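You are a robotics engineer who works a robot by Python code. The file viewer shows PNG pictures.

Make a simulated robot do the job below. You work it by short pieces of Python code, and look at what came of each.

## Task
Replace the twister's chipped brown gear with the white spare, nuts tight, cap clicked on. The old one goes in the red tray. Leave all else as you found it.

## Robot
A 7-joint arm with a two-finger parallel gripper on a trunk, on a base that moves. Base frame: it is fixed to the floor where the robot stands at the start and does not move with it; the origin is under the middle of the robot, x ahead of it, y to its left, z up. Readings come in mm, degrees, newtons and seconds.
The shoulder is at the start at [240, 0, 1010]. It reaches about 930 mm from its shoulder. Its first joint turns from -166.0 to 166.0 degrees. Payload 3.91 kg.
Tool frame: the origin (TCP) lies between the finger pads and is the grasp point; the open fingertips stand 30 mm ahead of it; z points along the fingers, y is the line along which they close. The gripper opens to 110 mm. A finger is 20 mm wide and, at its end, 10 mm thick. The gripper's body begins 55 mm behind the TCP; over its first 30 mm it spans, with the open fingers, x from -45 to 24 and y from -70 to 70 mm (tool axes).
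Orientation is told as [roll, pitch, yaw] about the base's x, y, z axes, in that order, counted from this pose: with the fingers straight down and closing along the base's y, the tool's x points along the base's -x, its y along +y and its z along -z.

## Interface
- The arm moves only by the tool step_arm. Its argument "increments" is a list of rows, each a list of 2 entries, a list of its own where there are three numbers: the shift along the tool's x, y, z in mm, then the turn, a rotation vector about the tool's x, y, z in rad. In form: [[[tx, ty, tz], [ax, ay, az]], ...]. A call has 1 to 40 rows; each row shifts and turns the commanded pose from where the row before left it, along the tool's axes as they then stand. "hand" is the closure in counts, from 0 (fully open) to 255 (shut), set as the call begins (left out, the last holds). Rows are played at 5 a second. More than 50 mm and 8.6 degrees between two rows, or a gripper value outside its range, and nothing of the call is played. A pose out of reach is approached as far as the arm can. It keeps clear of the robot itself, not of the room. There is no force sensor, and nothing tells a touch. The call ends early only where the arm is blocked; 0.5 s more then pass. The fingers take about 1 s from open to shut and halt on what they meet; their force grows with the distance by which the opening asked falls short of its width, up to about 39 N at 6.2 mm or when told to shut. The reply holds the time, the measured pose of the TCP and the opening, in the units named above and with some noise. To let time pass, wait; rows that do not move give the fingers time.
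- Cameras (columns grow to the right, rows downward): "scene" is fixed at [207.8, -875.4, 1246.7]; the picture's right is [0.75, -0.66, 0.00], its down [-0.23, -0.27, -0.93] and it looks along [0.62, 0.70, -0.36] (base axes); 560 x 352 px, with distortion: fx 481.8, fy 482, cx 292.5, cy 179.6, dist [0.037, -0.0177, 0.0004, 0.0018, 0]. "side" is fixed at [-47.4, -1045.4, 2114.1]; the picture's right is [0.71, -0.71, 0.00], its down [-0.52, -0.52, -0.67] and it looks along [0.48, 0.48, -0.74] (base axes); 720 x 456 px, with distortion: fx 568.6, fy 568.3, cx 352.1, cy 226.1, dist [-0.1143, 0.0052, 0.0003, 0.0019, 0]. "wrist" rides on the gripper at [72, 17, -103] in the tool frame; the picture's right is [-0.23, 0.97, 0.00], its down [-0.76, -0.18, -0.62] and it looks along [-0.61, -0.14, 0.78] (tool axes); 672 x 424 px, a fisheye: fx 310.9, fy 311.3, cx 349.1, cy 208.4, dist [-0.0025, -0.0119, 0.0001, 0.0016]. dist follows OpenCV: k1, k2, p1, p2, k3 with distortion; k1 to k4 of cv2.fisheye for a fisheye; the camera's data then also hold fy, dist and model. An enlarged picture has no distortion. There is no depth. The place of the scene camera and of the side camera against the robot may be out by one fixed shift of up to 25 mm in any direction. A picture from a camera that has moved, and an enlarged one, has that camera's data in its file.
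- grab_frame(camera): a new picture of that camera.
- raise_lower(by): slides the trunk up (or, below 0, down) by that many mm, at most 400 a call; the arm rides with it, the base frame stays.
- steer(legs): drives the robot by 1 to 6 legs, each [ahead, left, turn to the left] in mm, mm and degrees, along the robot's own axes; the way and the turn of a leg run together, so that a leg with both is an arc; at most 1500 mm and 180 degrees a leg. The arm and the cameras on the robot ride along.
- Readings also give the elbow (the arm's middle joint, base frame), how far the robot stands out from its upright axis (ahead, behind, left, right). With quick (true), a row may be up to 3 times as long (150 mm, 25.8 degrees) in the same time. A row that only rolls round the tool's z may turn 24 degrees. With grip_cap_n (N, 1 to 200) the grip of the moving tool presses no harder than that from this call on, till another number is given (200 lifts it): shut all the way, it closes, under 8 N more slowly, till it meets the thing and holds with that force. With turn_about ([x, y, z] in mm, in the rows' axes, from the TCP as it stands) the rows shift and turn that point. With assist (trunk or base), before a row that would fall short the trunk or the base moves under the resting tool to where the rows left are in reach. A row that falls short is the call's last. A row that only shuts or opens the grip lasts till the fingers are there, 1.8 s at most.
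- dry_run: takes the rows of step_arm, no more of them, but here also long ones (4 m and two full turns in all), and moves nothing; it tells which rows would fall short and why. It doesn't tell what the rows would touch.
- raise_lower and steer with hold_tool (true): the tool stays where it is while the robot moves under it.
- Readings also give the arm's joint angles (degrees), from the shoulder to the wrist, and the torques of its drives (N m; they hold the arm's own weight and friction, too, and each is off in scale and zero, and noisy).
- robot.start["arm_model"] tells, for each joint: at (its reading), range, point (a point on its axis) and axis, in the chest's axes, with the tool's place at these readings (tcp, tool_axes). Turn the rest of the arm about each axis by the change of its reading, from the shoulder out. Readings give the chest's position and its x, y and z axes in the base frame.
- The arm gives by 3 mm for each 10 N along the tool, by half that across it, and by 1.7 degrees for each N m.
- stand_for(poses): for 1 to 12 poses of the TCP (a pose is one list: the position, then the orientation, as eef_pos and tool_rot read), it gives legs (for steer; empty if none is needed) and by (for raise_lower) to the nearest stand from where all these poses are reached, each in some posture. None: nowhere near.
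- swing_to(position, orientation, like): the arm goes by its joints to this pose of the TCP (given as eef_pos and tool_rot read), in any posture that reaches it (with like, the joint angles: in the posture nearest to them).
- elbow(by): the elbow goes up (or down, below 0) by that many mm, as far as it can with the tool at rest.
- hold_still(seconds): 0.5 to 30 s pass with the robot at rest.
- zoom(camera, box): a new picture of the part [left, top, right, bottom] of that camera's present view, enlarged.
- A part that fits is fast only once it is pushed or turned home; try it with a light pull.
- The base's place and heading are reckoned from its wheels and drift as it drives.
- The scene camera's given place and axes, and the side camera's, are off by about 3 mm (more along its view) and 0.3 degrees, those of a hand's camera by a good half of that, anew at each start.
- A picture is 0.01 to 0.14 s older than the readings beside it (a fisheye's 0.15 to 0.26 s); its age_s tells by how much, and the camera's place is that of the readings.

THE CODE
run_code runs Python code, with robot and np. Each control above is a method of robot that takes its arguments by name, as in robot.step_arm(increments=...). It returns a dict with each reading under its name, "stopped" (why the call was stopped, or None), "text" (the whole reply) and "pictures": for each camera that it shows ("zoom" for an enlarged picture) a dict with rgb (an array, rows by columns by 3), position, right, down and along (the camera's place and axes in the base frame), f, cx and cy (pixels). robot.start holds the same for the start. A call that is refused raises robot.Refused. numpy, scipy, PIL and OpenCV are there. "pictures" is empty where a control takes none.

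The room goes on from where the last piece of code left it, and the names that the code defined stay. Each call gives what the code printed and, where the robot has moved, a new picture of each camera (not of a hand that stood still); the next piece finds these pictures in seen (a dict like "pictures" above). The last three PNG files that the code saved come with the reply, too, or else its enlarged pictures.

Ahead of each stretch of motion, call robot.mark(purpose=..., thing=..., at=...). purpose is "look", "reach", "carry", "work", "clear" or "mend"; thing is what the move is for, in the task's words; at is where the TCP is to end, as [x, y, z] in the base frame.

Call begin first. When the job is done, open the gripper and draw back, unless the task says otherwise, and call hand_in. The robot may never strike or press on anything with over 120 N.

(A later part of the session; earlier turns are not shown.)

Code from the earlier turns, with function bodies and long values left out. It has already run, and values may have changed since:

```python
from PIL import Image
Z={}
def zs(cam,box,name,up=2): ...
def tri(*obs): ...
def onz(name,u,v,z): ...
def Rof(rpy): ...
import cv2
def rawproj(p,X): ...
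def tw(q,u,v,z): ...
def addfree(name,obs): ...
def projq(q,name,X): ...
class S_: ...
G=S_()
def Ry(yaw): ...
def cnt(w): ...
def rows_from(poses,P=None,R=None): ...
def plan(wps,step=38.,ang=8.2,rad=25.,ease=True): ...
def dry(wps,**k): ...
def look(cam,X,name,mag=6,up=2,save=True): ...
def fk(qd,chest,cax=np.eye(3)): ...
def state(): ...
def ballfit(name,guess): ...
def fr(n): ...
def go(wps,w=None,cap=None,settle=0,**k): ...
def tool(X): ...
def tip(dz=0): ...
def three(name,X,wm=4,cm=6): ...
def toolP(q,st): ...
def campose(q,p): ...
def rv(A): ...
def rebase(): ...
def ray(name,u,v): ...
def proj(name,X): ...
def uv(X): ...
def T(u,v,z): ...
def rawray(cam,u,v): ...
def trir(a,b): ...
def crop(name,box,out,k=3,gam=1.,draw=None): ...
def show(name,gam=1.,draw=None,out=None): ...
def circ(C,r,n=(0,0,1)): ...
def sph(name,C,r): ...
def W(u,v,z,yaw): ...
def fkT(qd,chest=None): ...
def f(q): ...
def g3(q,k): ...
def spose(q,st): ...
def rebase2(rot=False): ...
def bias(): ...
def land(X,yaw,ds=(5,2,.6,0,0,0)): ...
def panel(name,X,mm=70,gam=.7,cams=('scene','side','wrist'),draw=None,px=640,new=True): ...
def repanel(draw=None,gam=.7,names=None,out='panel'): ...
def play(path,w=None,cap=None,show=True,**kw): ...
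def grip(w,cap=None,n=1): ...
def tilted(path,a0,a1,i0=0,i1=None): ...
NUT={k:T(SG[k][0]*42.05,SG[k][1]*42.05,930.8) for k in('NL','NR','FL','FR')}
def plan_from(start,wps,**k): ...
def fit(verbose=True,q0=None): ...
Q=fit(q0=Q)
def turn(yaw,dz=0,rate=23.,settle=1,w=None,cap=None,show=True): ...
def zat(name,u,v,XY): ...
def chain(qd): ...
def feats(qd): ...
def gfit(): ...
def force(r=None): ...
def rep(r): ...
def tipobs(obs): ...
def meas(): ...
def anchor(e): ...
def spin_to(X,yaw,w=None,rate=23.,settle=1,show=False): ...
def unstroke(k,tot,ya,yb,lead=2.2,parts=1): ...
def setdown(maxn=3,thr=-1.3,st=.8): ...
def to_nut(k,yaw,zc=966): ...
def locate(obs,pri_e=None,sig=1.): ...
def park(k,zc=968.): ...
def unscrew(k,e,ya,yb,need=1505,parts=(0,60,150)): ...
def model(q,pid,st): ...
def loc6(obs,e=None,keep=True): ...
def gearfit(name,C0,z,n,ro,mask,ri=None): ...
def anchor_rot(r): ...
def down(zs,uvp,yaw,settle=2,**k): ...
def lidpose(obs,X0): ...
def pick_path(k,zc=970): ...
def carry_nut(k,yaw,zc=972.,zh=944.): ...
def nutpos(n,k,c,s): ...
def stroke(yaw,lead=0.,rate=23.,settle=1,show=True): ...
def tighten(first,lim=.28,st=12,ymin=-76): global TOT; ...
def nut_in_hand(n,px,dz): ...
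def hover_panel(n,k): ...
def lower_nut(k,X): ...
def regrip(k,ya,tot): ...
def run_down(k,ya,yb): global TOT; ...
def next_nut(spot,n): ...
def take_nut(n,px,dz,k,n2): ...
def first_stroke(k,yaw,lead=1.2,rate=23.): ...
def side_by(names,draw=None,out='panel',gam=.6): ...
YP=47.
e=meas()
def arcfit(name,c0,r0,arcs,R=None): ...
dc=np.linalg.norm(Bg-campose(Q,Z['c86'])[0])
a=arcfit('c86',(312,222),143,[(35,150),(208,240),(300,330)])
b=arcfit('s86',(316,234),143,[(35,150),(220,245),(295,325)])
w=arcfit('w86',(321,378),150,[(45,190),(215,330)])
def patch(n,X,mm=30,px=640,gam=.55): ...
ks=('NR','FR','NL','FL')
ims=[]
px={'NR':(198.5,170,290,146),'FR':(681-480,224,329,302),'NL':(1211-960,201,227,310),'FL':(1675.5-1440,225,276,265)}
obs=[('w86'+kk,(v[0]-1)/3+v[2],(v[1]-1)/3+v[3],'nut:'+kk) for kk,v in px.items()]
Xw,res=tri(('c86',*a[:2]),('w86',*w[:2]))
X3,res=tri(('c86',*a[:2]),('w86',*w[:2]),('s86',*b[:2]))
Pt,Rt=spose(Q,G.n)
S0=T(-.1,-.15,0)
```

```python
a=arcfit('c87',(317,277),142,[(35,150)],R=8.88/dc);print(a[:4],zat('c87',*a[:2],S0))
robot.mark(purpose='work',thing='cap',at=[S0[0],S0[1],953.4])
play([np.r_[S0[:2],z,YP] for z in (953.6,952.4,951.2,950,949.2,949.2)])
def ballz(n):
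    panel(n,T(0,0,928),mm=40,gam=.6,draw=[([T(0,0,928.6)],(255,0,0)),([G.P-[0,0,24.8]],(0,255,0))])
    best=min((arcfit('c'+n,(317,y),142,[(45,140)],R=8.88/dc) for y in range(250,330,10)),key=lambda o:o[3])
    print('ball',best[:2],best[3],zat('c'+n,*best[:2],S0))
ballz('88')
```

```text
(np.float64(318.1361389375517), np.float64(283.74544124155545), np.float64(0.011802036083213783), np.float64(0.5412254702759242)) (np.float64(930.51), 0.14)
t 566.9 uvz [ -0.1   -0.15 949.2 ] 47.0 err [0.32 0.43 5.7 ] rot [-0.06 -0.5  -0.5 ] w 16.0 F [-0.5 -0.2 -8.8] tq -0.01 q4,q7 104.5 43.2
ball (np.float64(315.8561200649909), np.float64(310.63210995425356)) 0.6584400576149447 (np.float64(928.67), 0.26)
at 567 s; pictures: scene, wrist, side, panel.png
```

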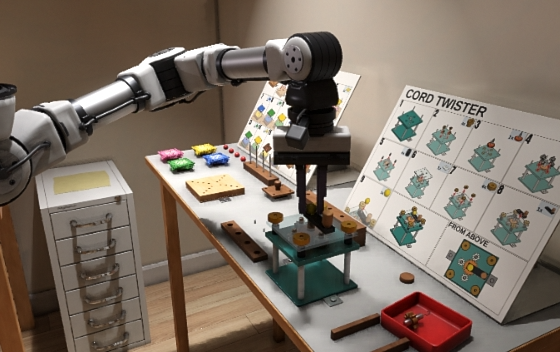

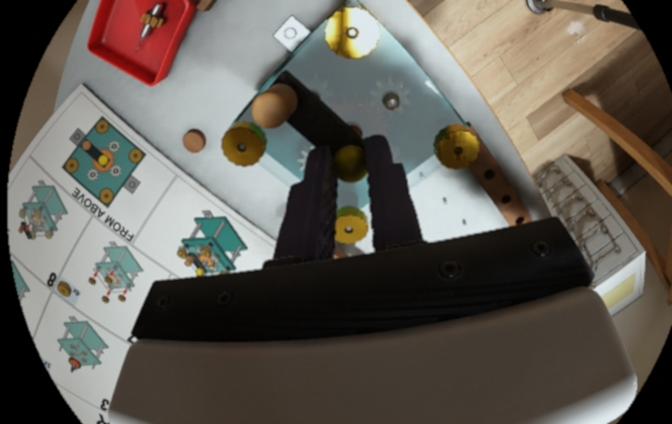

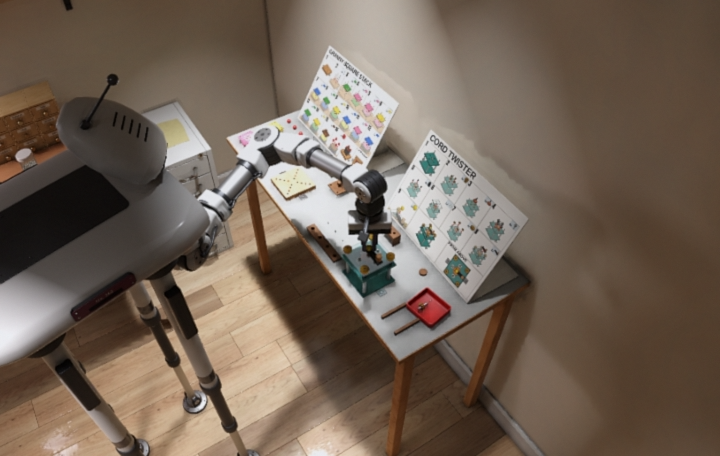

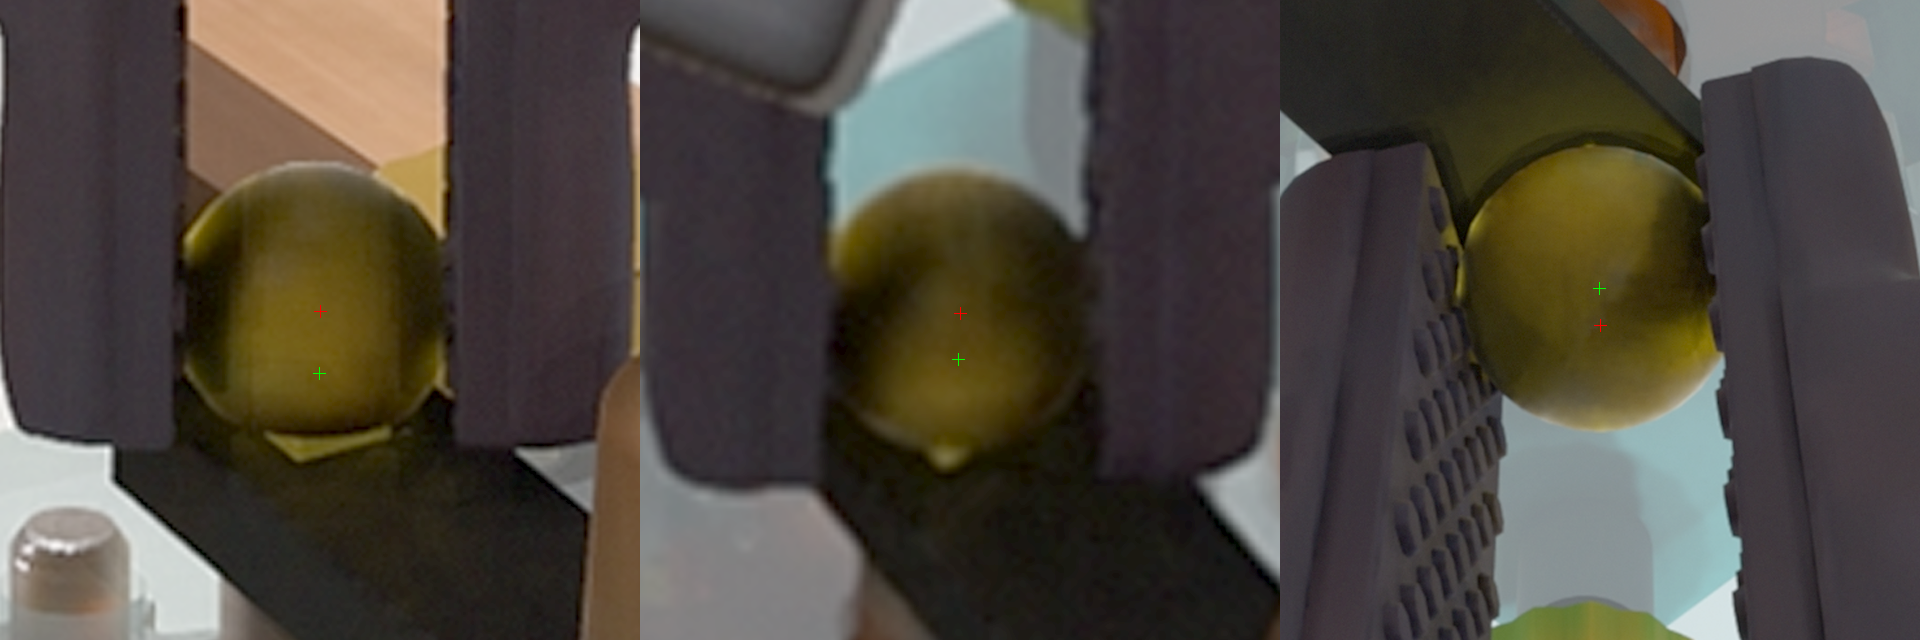

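```python
play([np.r_[S0[:2],z,YP] for z in (948,946.8,945.8,945.8)])
ballz('89')
Image.fromarray(np.hstack([patch('c_tw',T(0,0,926)),patch('c88_',T(0,0,926)),patch('c89_',T(0,0,926))])).save('cmp.png')
```

```text
t 567.8 uvz [ -0.1   -0.15 945.8 ] 47.0 err [-0.78 -0.77  7.3 ] rot [-0.12 -0.57 -0.5 ] w 16.0 F [ -0.9   0.3 -12.4] tq 0.02 q4,q7 104.6 43.2
ball (np.float64(313.5002133341782), np.float64(326.18272310681596)) 0.6066315779762368 (np.float64(927.61), 0.39)
at 568 s; pictures: scene, wrist, side, panel.png, cmp.png
```

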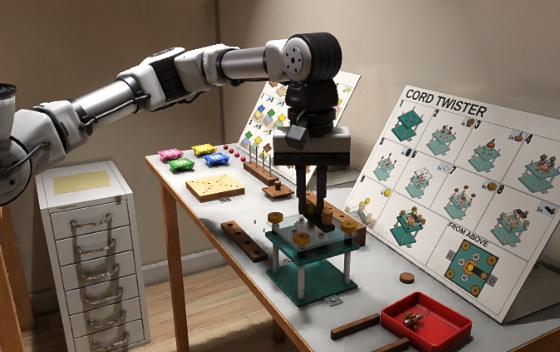

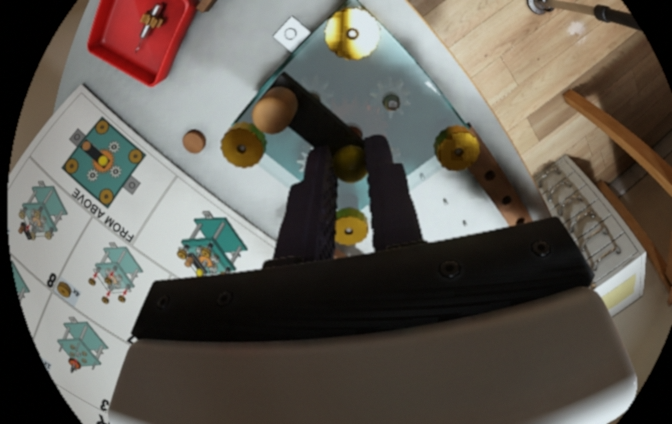

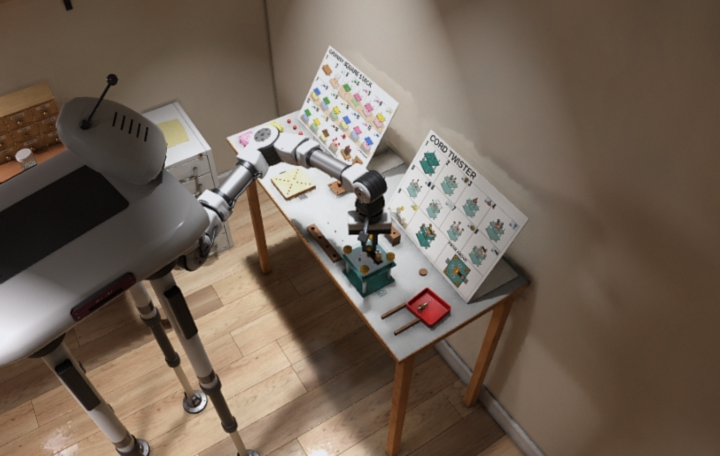

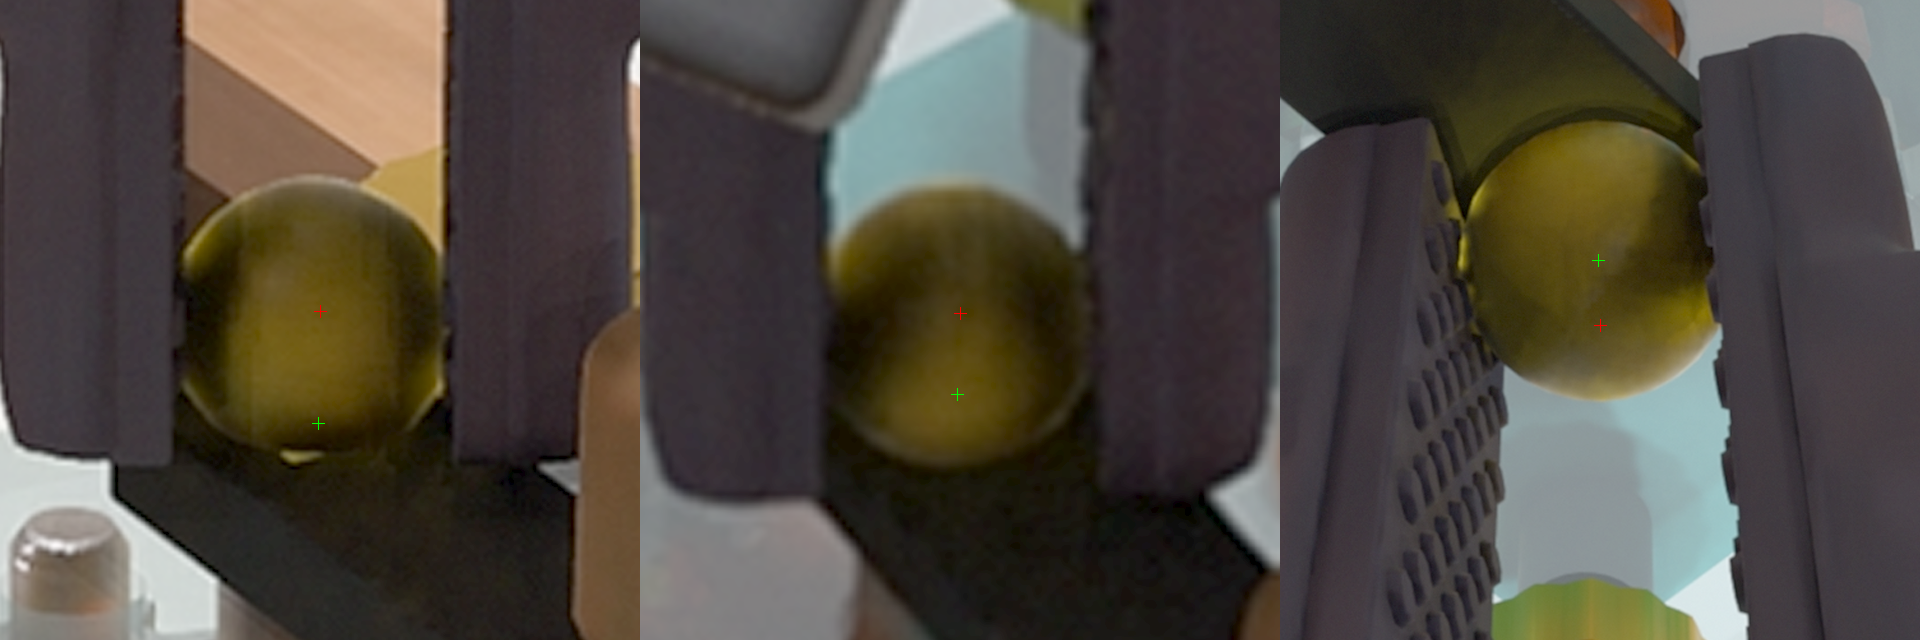

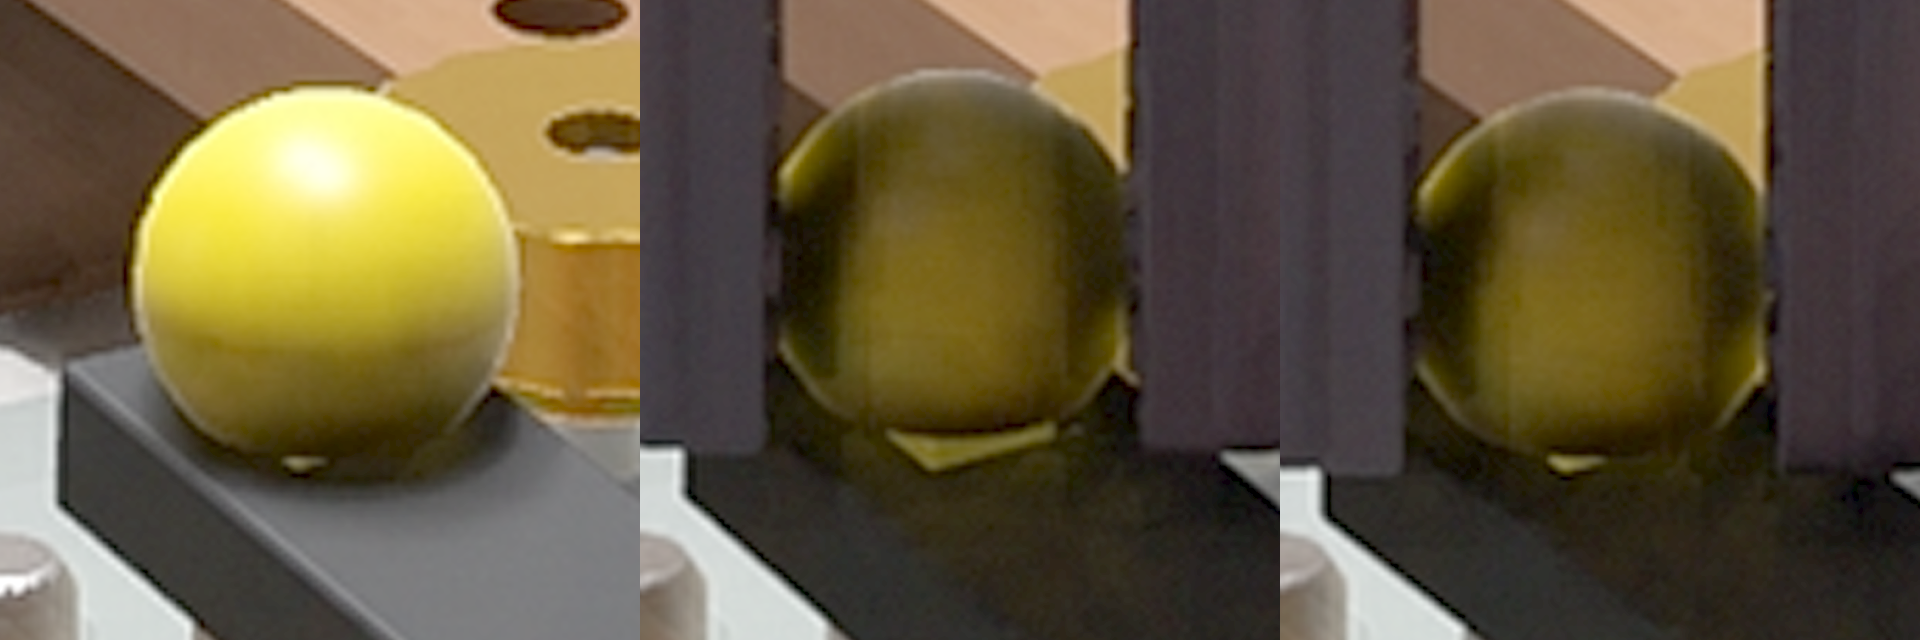

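```python
for (P_,y_,r_) in G.log[:8]:
    if 'joint torques' in r_: print(np.round(uv(P_),1),r_['eef_pos'],r_['grip_width'],np.round(force(r_)[0],1))
robot.mark(purpose='work',thing='cap',at=[S0[0],S0[1],955])
play([np.r_[S0[:2],z,YP] for z in (947.5,949.7,951.5,952.6,952.6)])
ballz('90')
```

```text
[  1.4   1.5 995. ] [691.2, -365.2, 993.4] 40.2 [ 0.2 -0.1  0.2]
[ -1.6  -0.3 952.6] [688.1, -366.4, 952.9] 29.9 [ 0.1 -0.1 -0.5]
[ -0.1  -0.5 952.5] [688.1, -366.4, 952.8] 16.3 [-0.  -0.   0.2]
[ -0.1  -0.5 955.5] [688.1, -365.6, 952.6] 15.9 [ 1.1 -0.7  5.2]
[ -0.1  -0.5 960.5] [689.2, -364.9, 960.4] 15.9 [ 0.   0.  -0.5]
[ -0.1  -0.5 980.5] [687.8, -365.5, 980.5] 15.9 [0.1 0.  0.4]
[139.5 -75.6 838.9] [786.7, -448.5, 955.5] 15.9 [ 0.3 -0.1  0.4]
[ 85.5 -45.5 958. ] [786.2, -447.9, 956.7] 15.9 [-0.2  0.5  0. ]
t 568.9 uvz [ -0.1   -0.15 952.6 ] 47.0 err [-0.68 -0.77  0.6 ] rot [ 0.09 -0.49 -0.5 ] w 16.0 F [-0.   0.3  0.3] tq 0.02 q4,q7 104.5 43.2
ball (np.float64(313.638984166266), np.float64(315.6807643853705)) 0.6541377857295263 (np.float64(928.33), 0.39)
at 569 s; pictures: scene, wrist, side, panel.png
```

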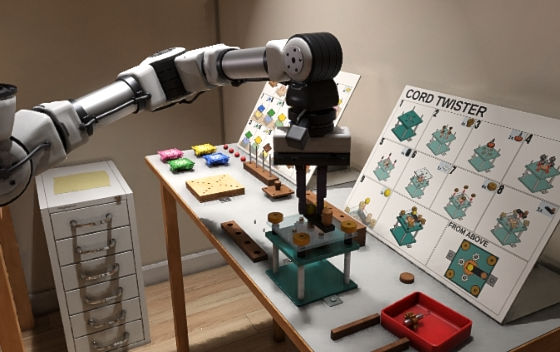

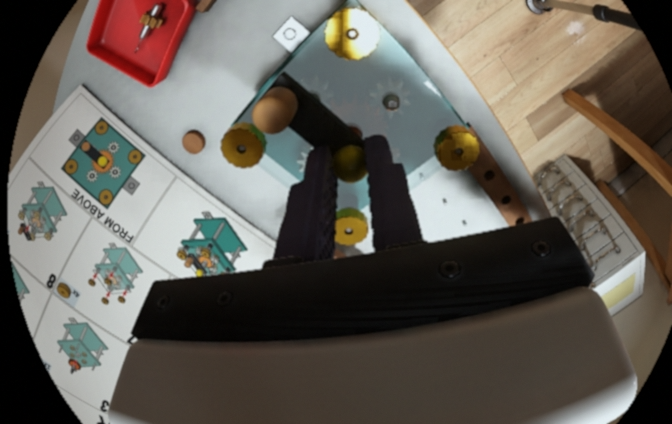

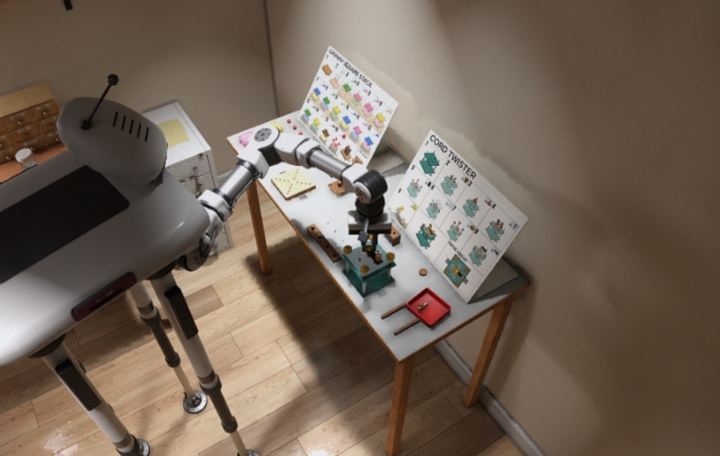

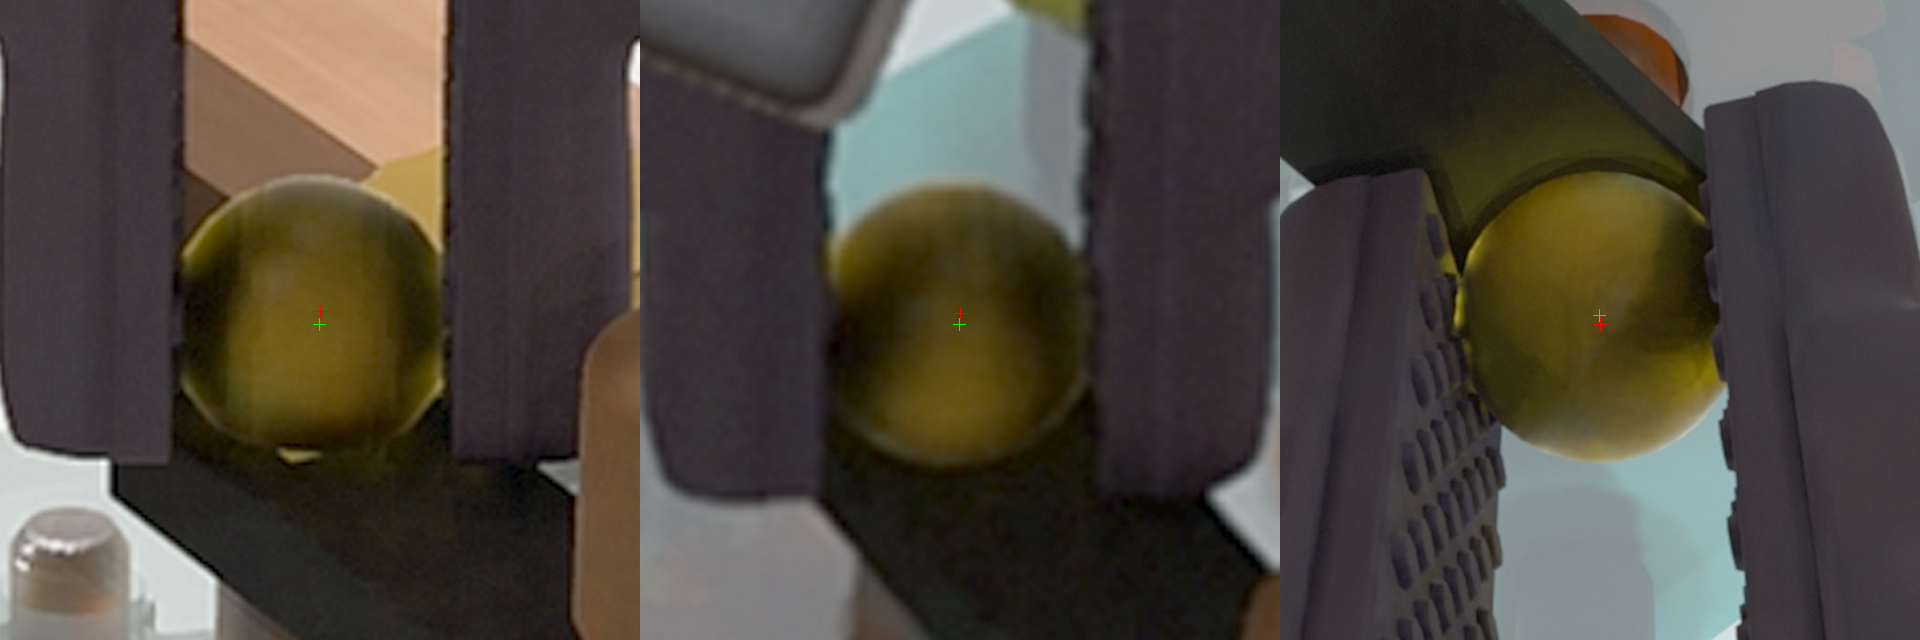

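```python
play([np.r_[S0[:2],z,YP] for z in (953.8,954.8,955.2,955.2)])
ballz('91')
```

```text
t 569.9 uvz [ -0.1   -0.15 955.2 ] 47.0 err [-0.48 -0.97 -0.7 ] rot [-0.07 -0.07 -0.5 ] w 16.0 F [0.3 0.1 5.8] tq 0.05 q4,q7 104.3 43.3
ball (np.float64(317.56863106547536), np.float64(308.34344657916165)) 0.4638752989257096 (np.float64(928.83), 0.15)
at 570 s; pictures: scene, wrist, side, panel.png
```

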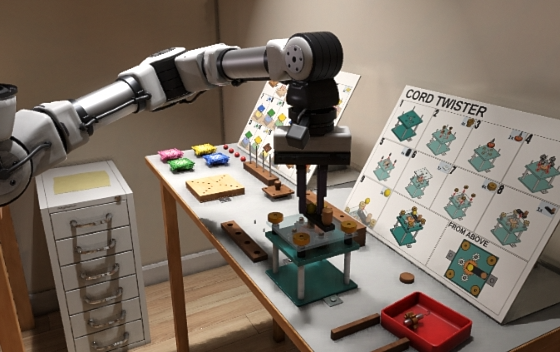

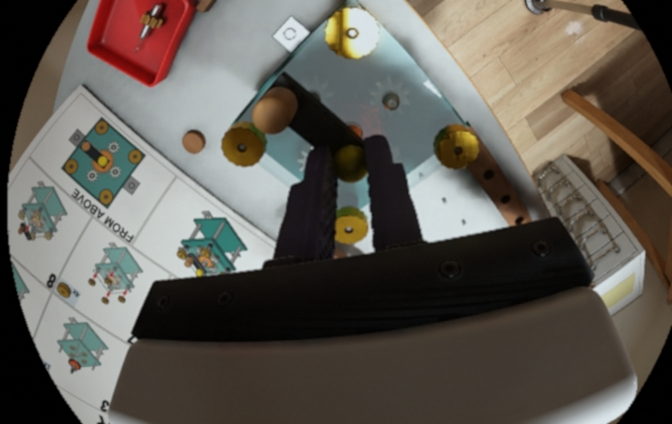

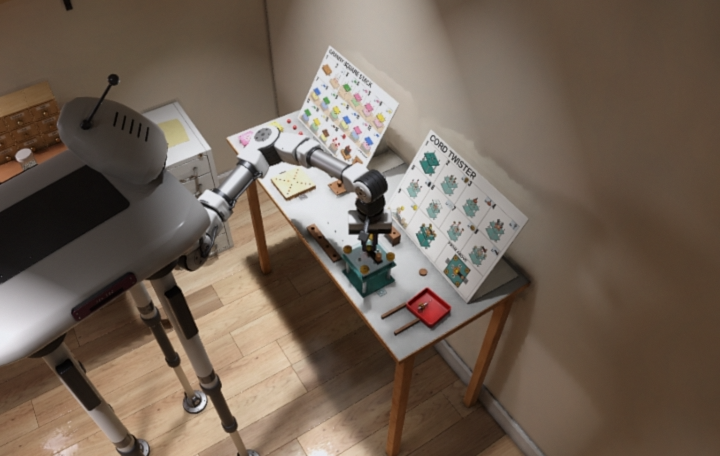

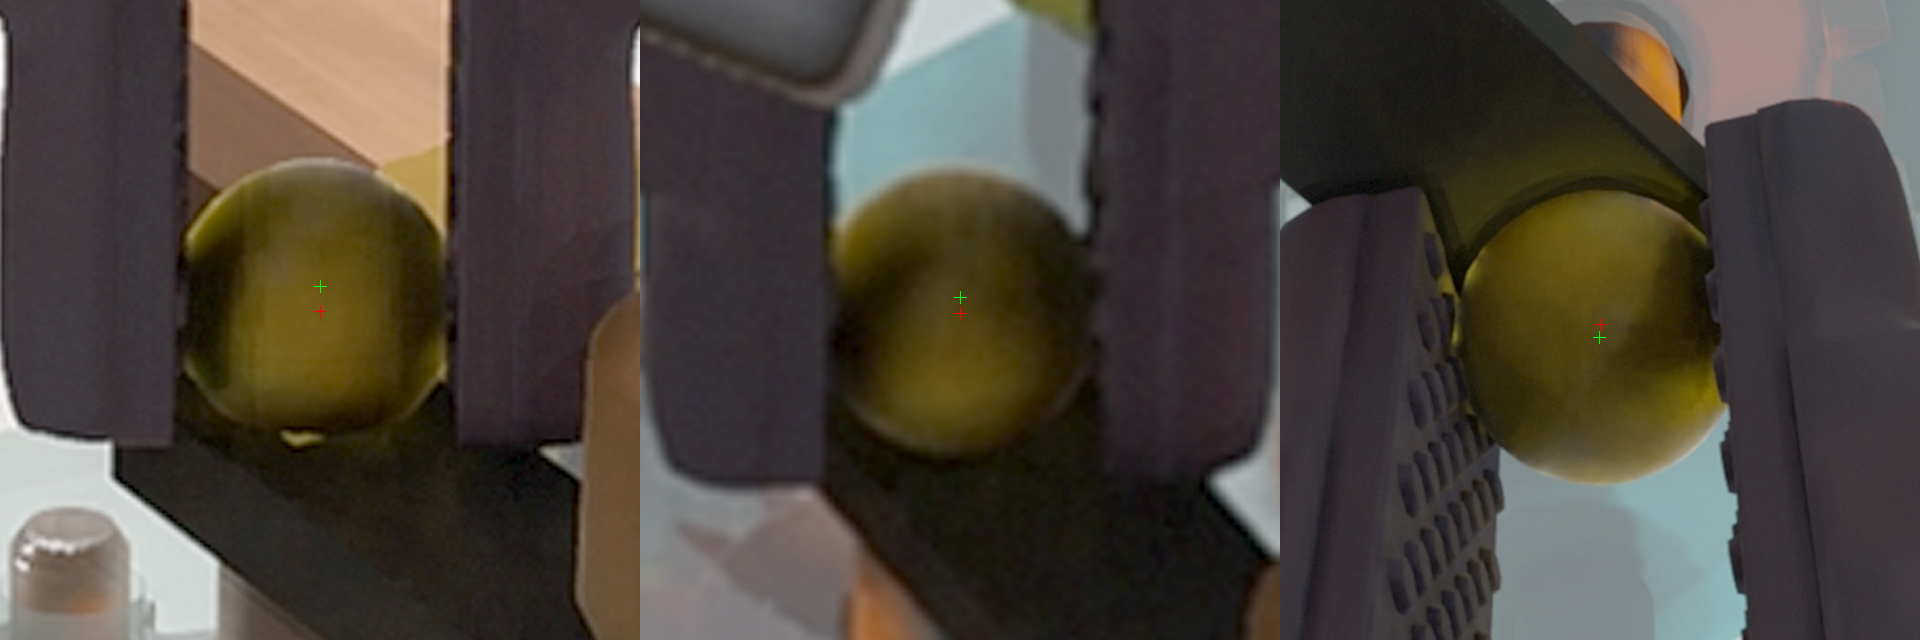

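```python
robot.mark(purpose='work',thing='cap',at=[S0[0],S0[1],952.3])
play([np.r_[S0[:2],z,YP] for z in (953.8,952.7,952.3,952.3)])
XE=T(-70,20,1090)
robot.mark(purpose='clear',thing='cap',at=list(XE))
play([G.last],w=29,cap=200,show=False)
P=G.P.copy()
p1=[np.r_[P+[0,0,d],YP] for d in (3,11,26,46)]
p2=plan_from(p1[-1],[(P[0],P[1],1040,YP),(XE[0],XE[1],XE[2],YP)],rad=35)
print(np.array([np.r_[uv(x[:3]),x[3]] for x in p1+p2]).round(1))
play(p1+p2+[p2[-1]],w=None)
panel('92',T(0,0,905),mm=95,gam=.6)
```

```text
t 570.8 uvz [ -0.1   -0.15 952.3 ] 47.0 err [ 0.62 -0.87 -0.1 ] rot [-0.06 -0.21 -0.5 ] w 16.0 F [0.  0.1 0.2] tq 0.02 q4,q7 104.4 43.3
[[  -0.1   -0.1  955.3   47. ]
 [  -0.1   -0.1  963.3   47. ]
 [  -0.1   -0.1  978.3   47. ]
 [  -0.1   -0.1  998.3   47. ]
 [  -0.1   -0.1 1008.8   47. ]
 [  -1.5    0.3 1029.5   47. ]
 [ -18.9    5.3 1052.8   47. ]
 [ -42.3   12.  1070.2   47. ]
 [ -58.9   16.8 1082.    47. ]
 [ -67.2   19.2 1088.    47. ]
 [ -70.    20.  1090.    47. ]]
t 574.3 uvz [ -70.   20. 1090.] 47.0 err [0.05 0.21 0.9 ] rot [-0.06 -0.21 -0.5 ] w 29.0 F [-0.4  0.6  0.5] tq -0.03 q4,q7 105.2 38.3
at 574 s; pictures: scene, wrist, side, panel.png
```

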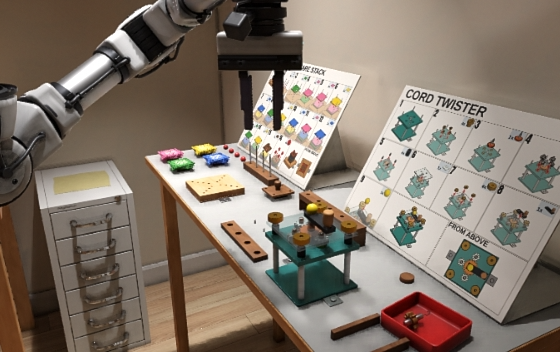

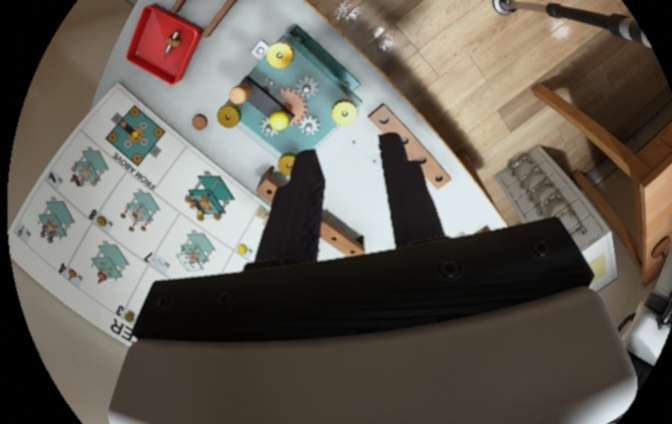

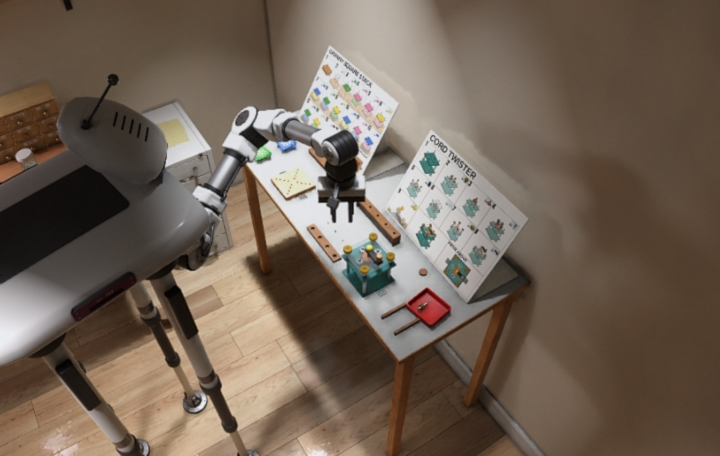

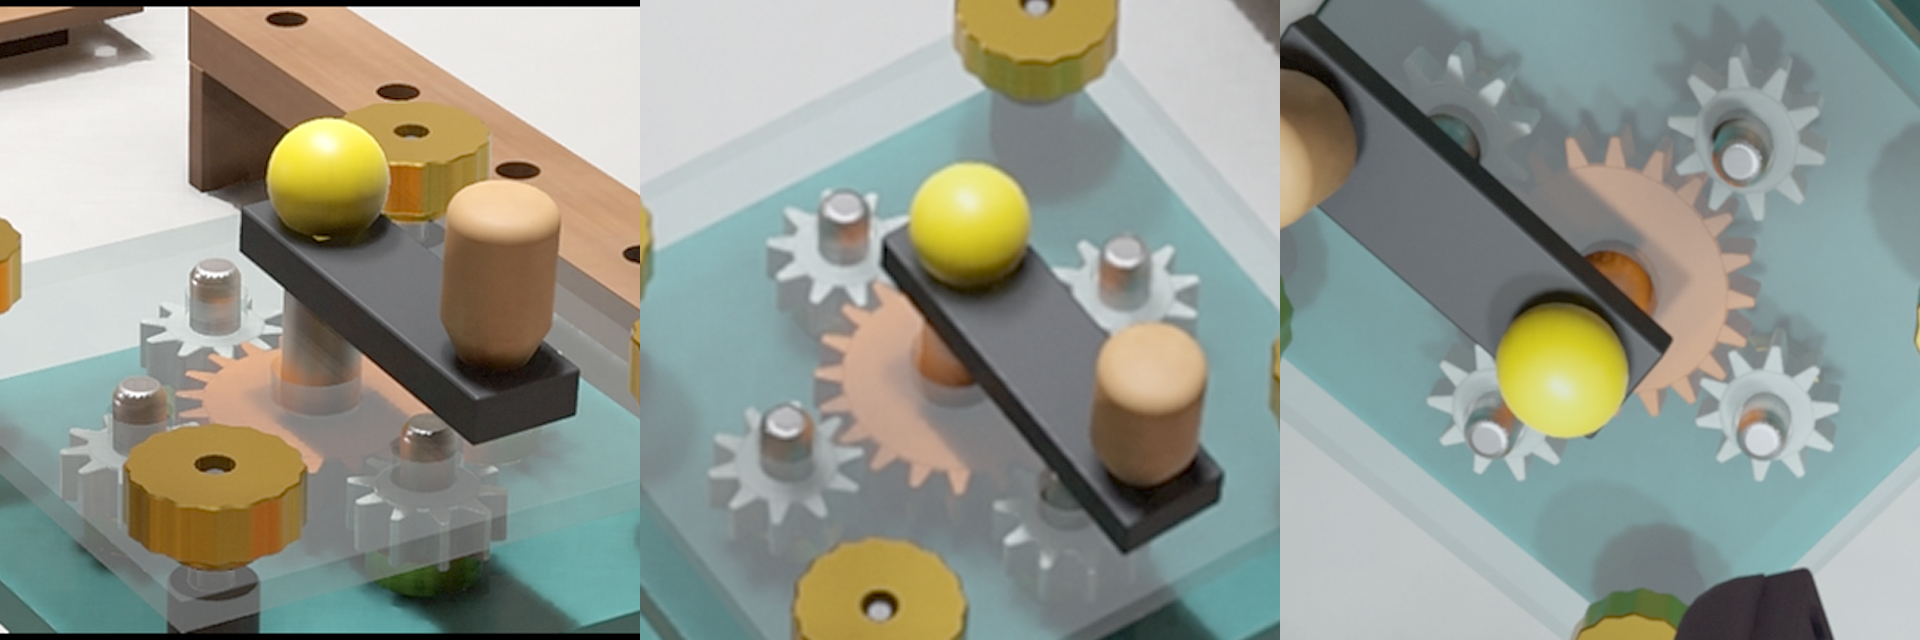

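```python
robot.mark(purpose='clear',thing='cap',at=list(G.P))
r=robot.step_arm(increments=[[[0,0,0],[0,0,0]]],hand=0);G.r=r;print(r['grip_width'])
rows=[]
for cam,box in (('scene',(140,110,500,352)),('side',(230,130,500,380))):
    a0=robot.start['pictures'][cam]['rgb'];a1=robot.grab_frame(camera=cam)['pictures'][cam]['rgb']
    ims=[Image.fromarray(x).crop(box) for x in (a0,a1)];s=900/ims[0].width
    rows.append(np.hstack([np.array(i.resize((900,int(i.height*s)),Image.BICUBIC)) for i in ims]))
Image.fromarray(np.vstack(rows)).save('final_cmp.png')
state()
look('scene',T(0,0,880),'cfin',mag=4,up=2,save=False)
look('side',T(74,-186,805),'sfin',mag=6,up=2,save=False)
look('scene',T(74,-186,805),'cfin2',mag=6,up=2,save=False)
def rs(n,w=800): 
    im=Image.fromarray(Z[n]['rgb']);return np.array(im.resize((w,500),Image.BICUBIC))
Image.fromarray(np.vstack([np.hstack([rs('c_tw'),rs('cfin')]),np.hstack([rs('cfin2'),rs('sfin')])])).save('final2.png')
```

```text
109.9
at 576 s; pictures: scene, wrist, side, final_cmp.png, final2.png
```

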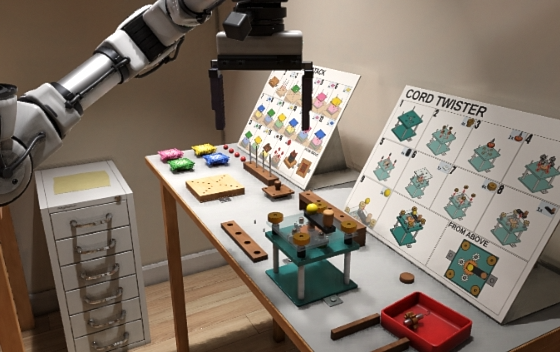

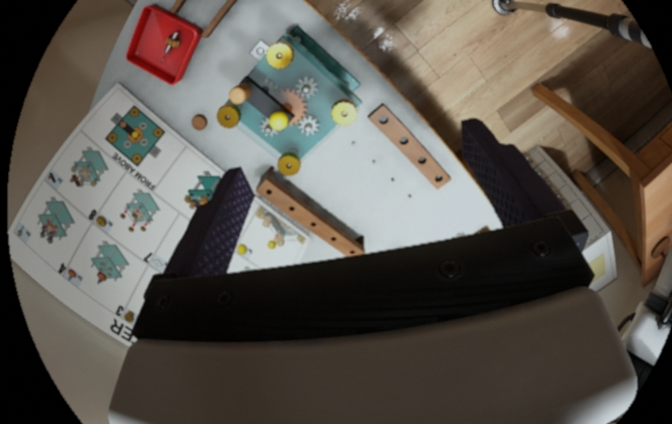

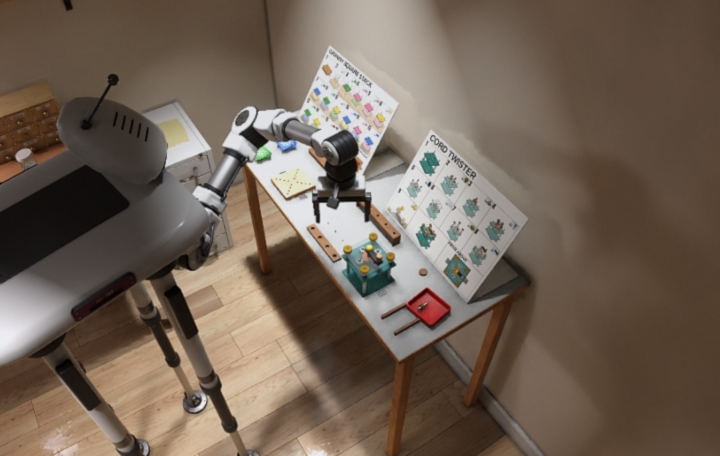

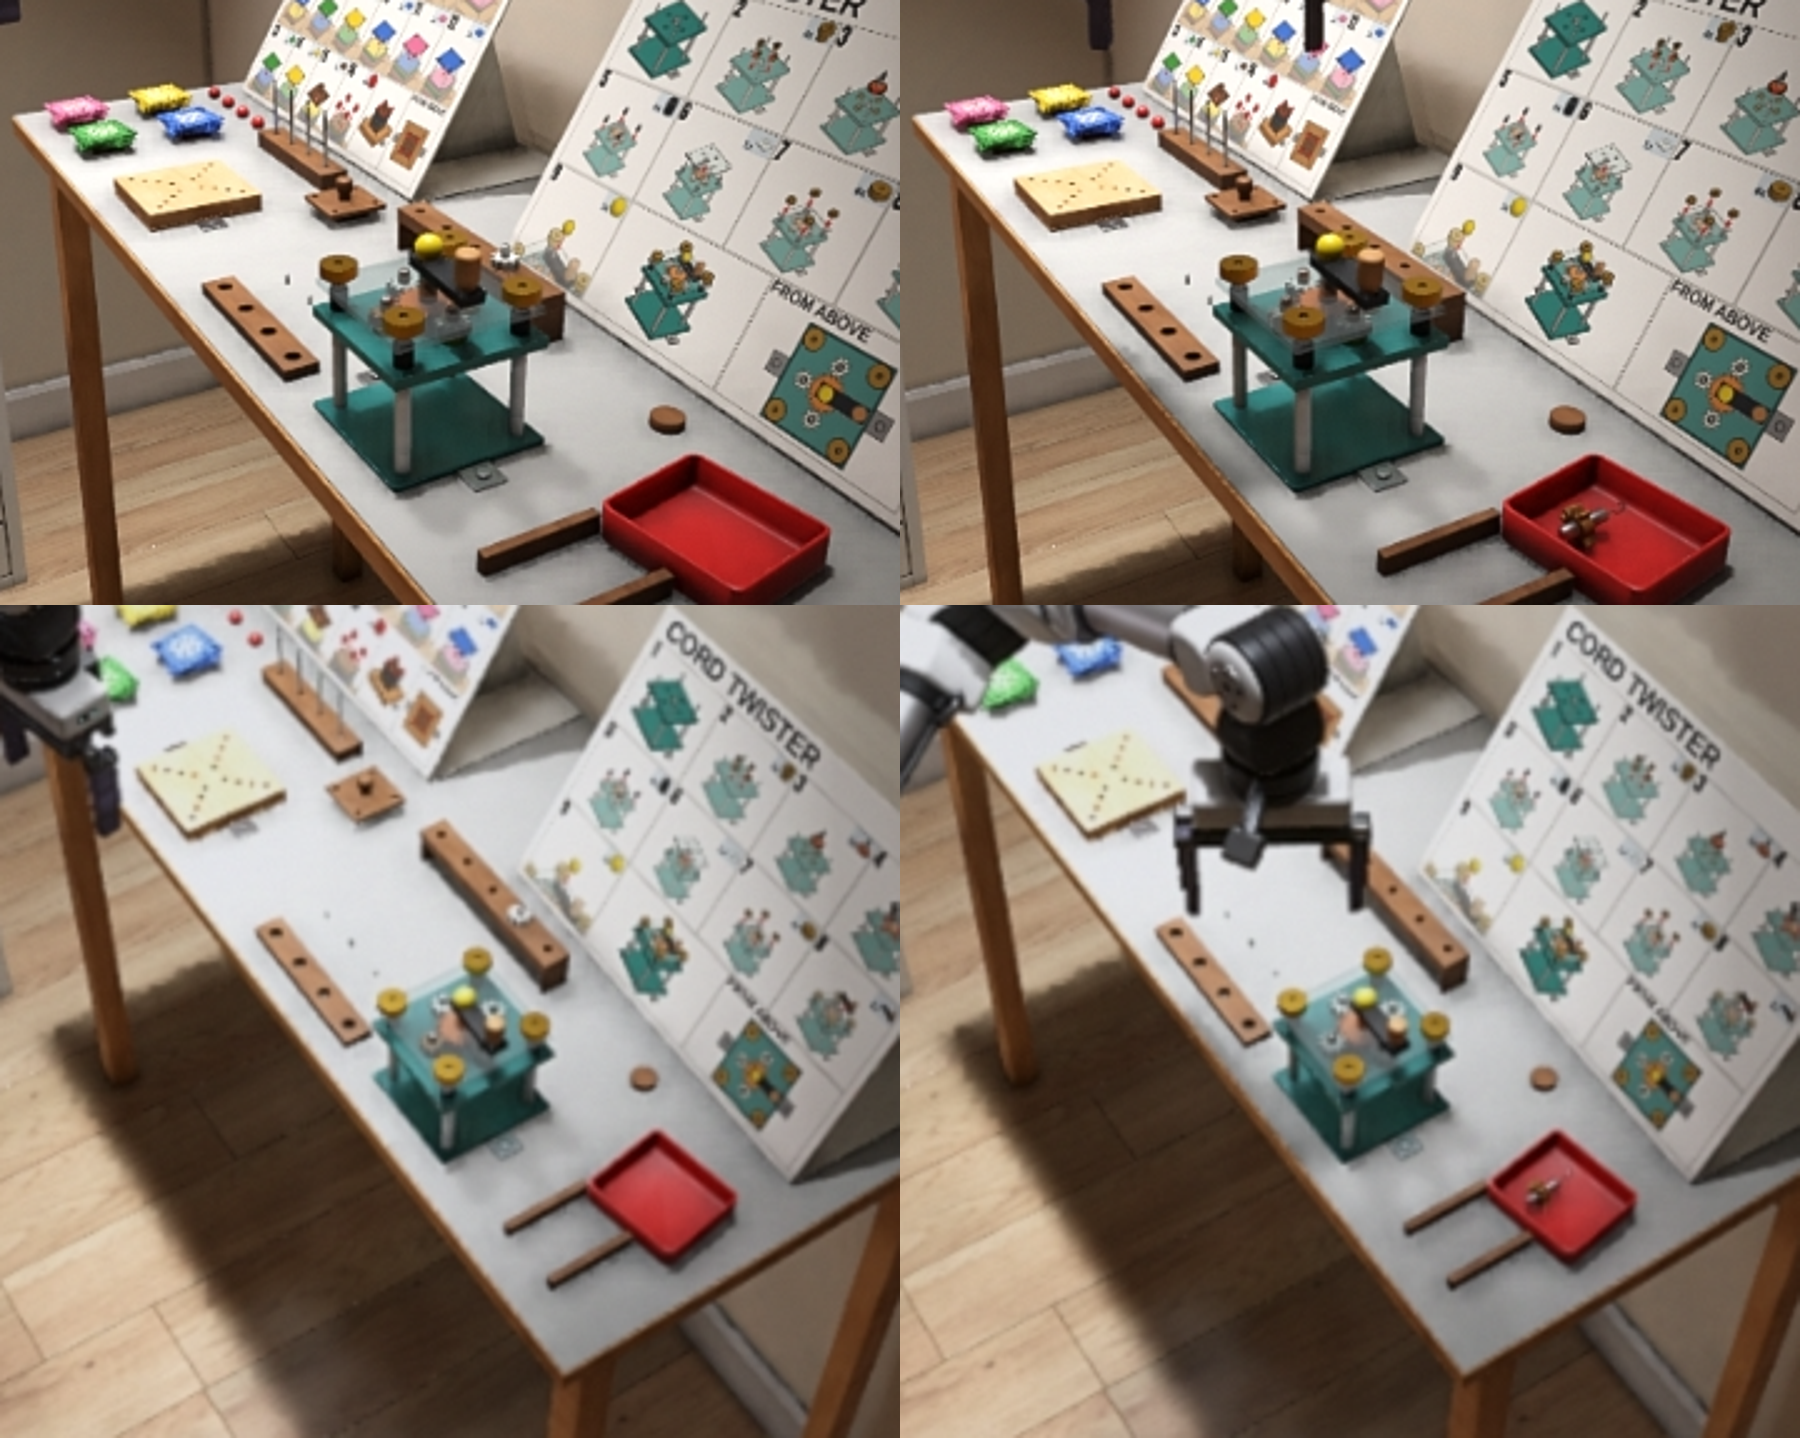

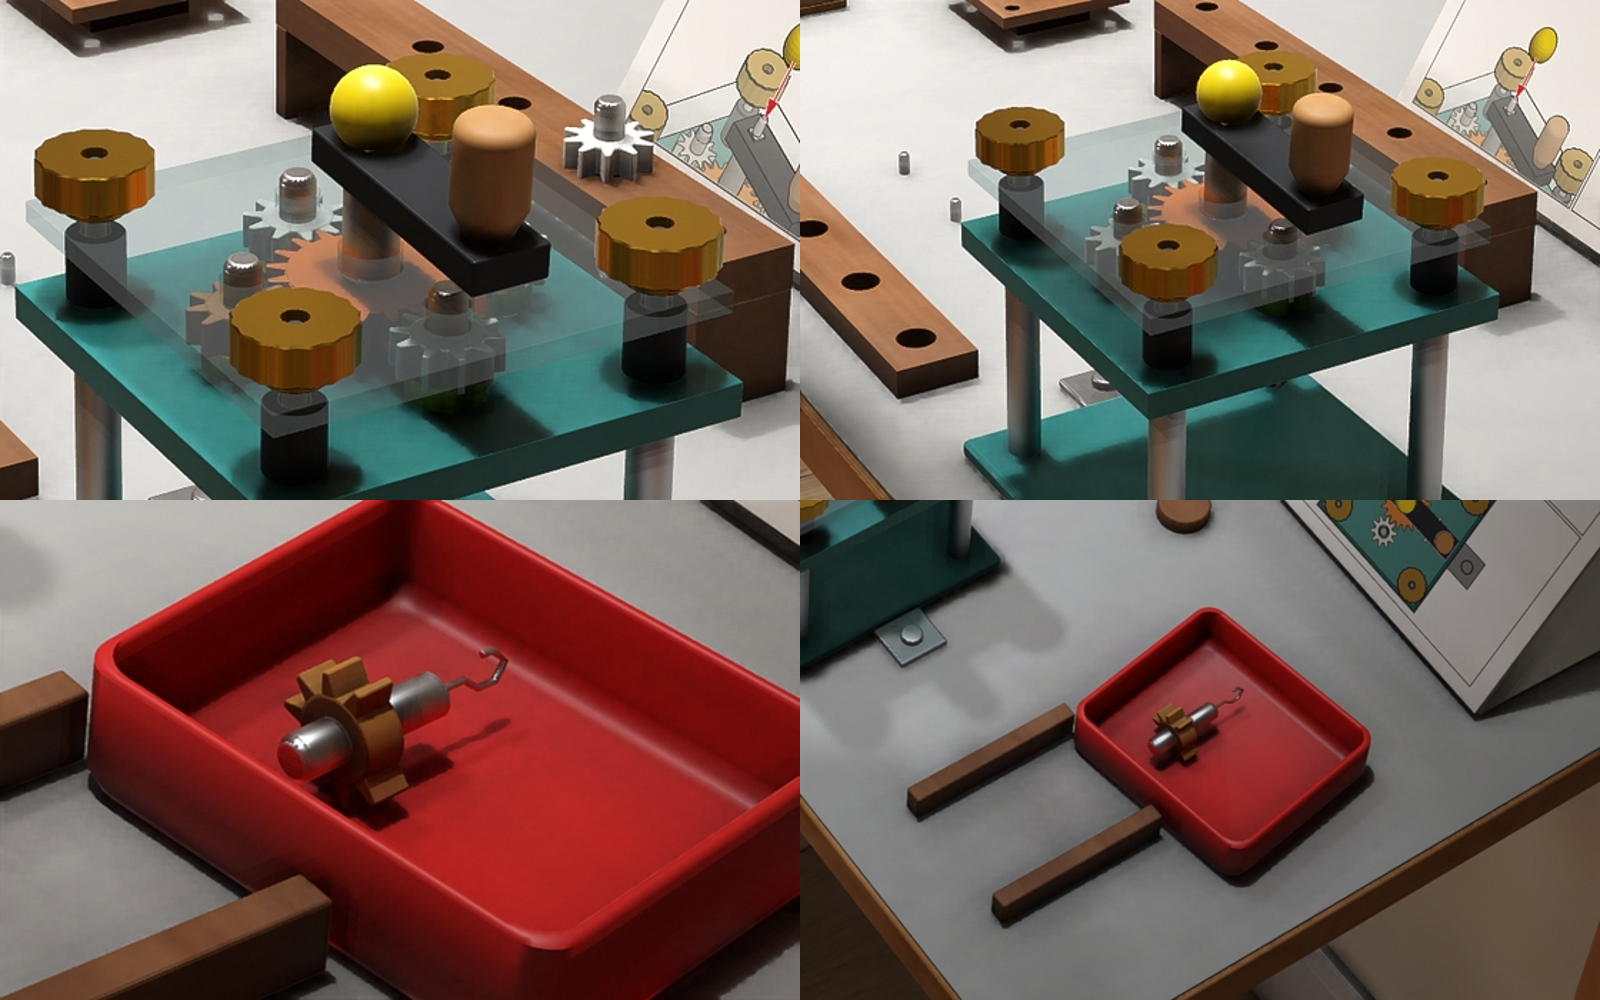

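Request:
hand_in()

```text
Handed in.
```

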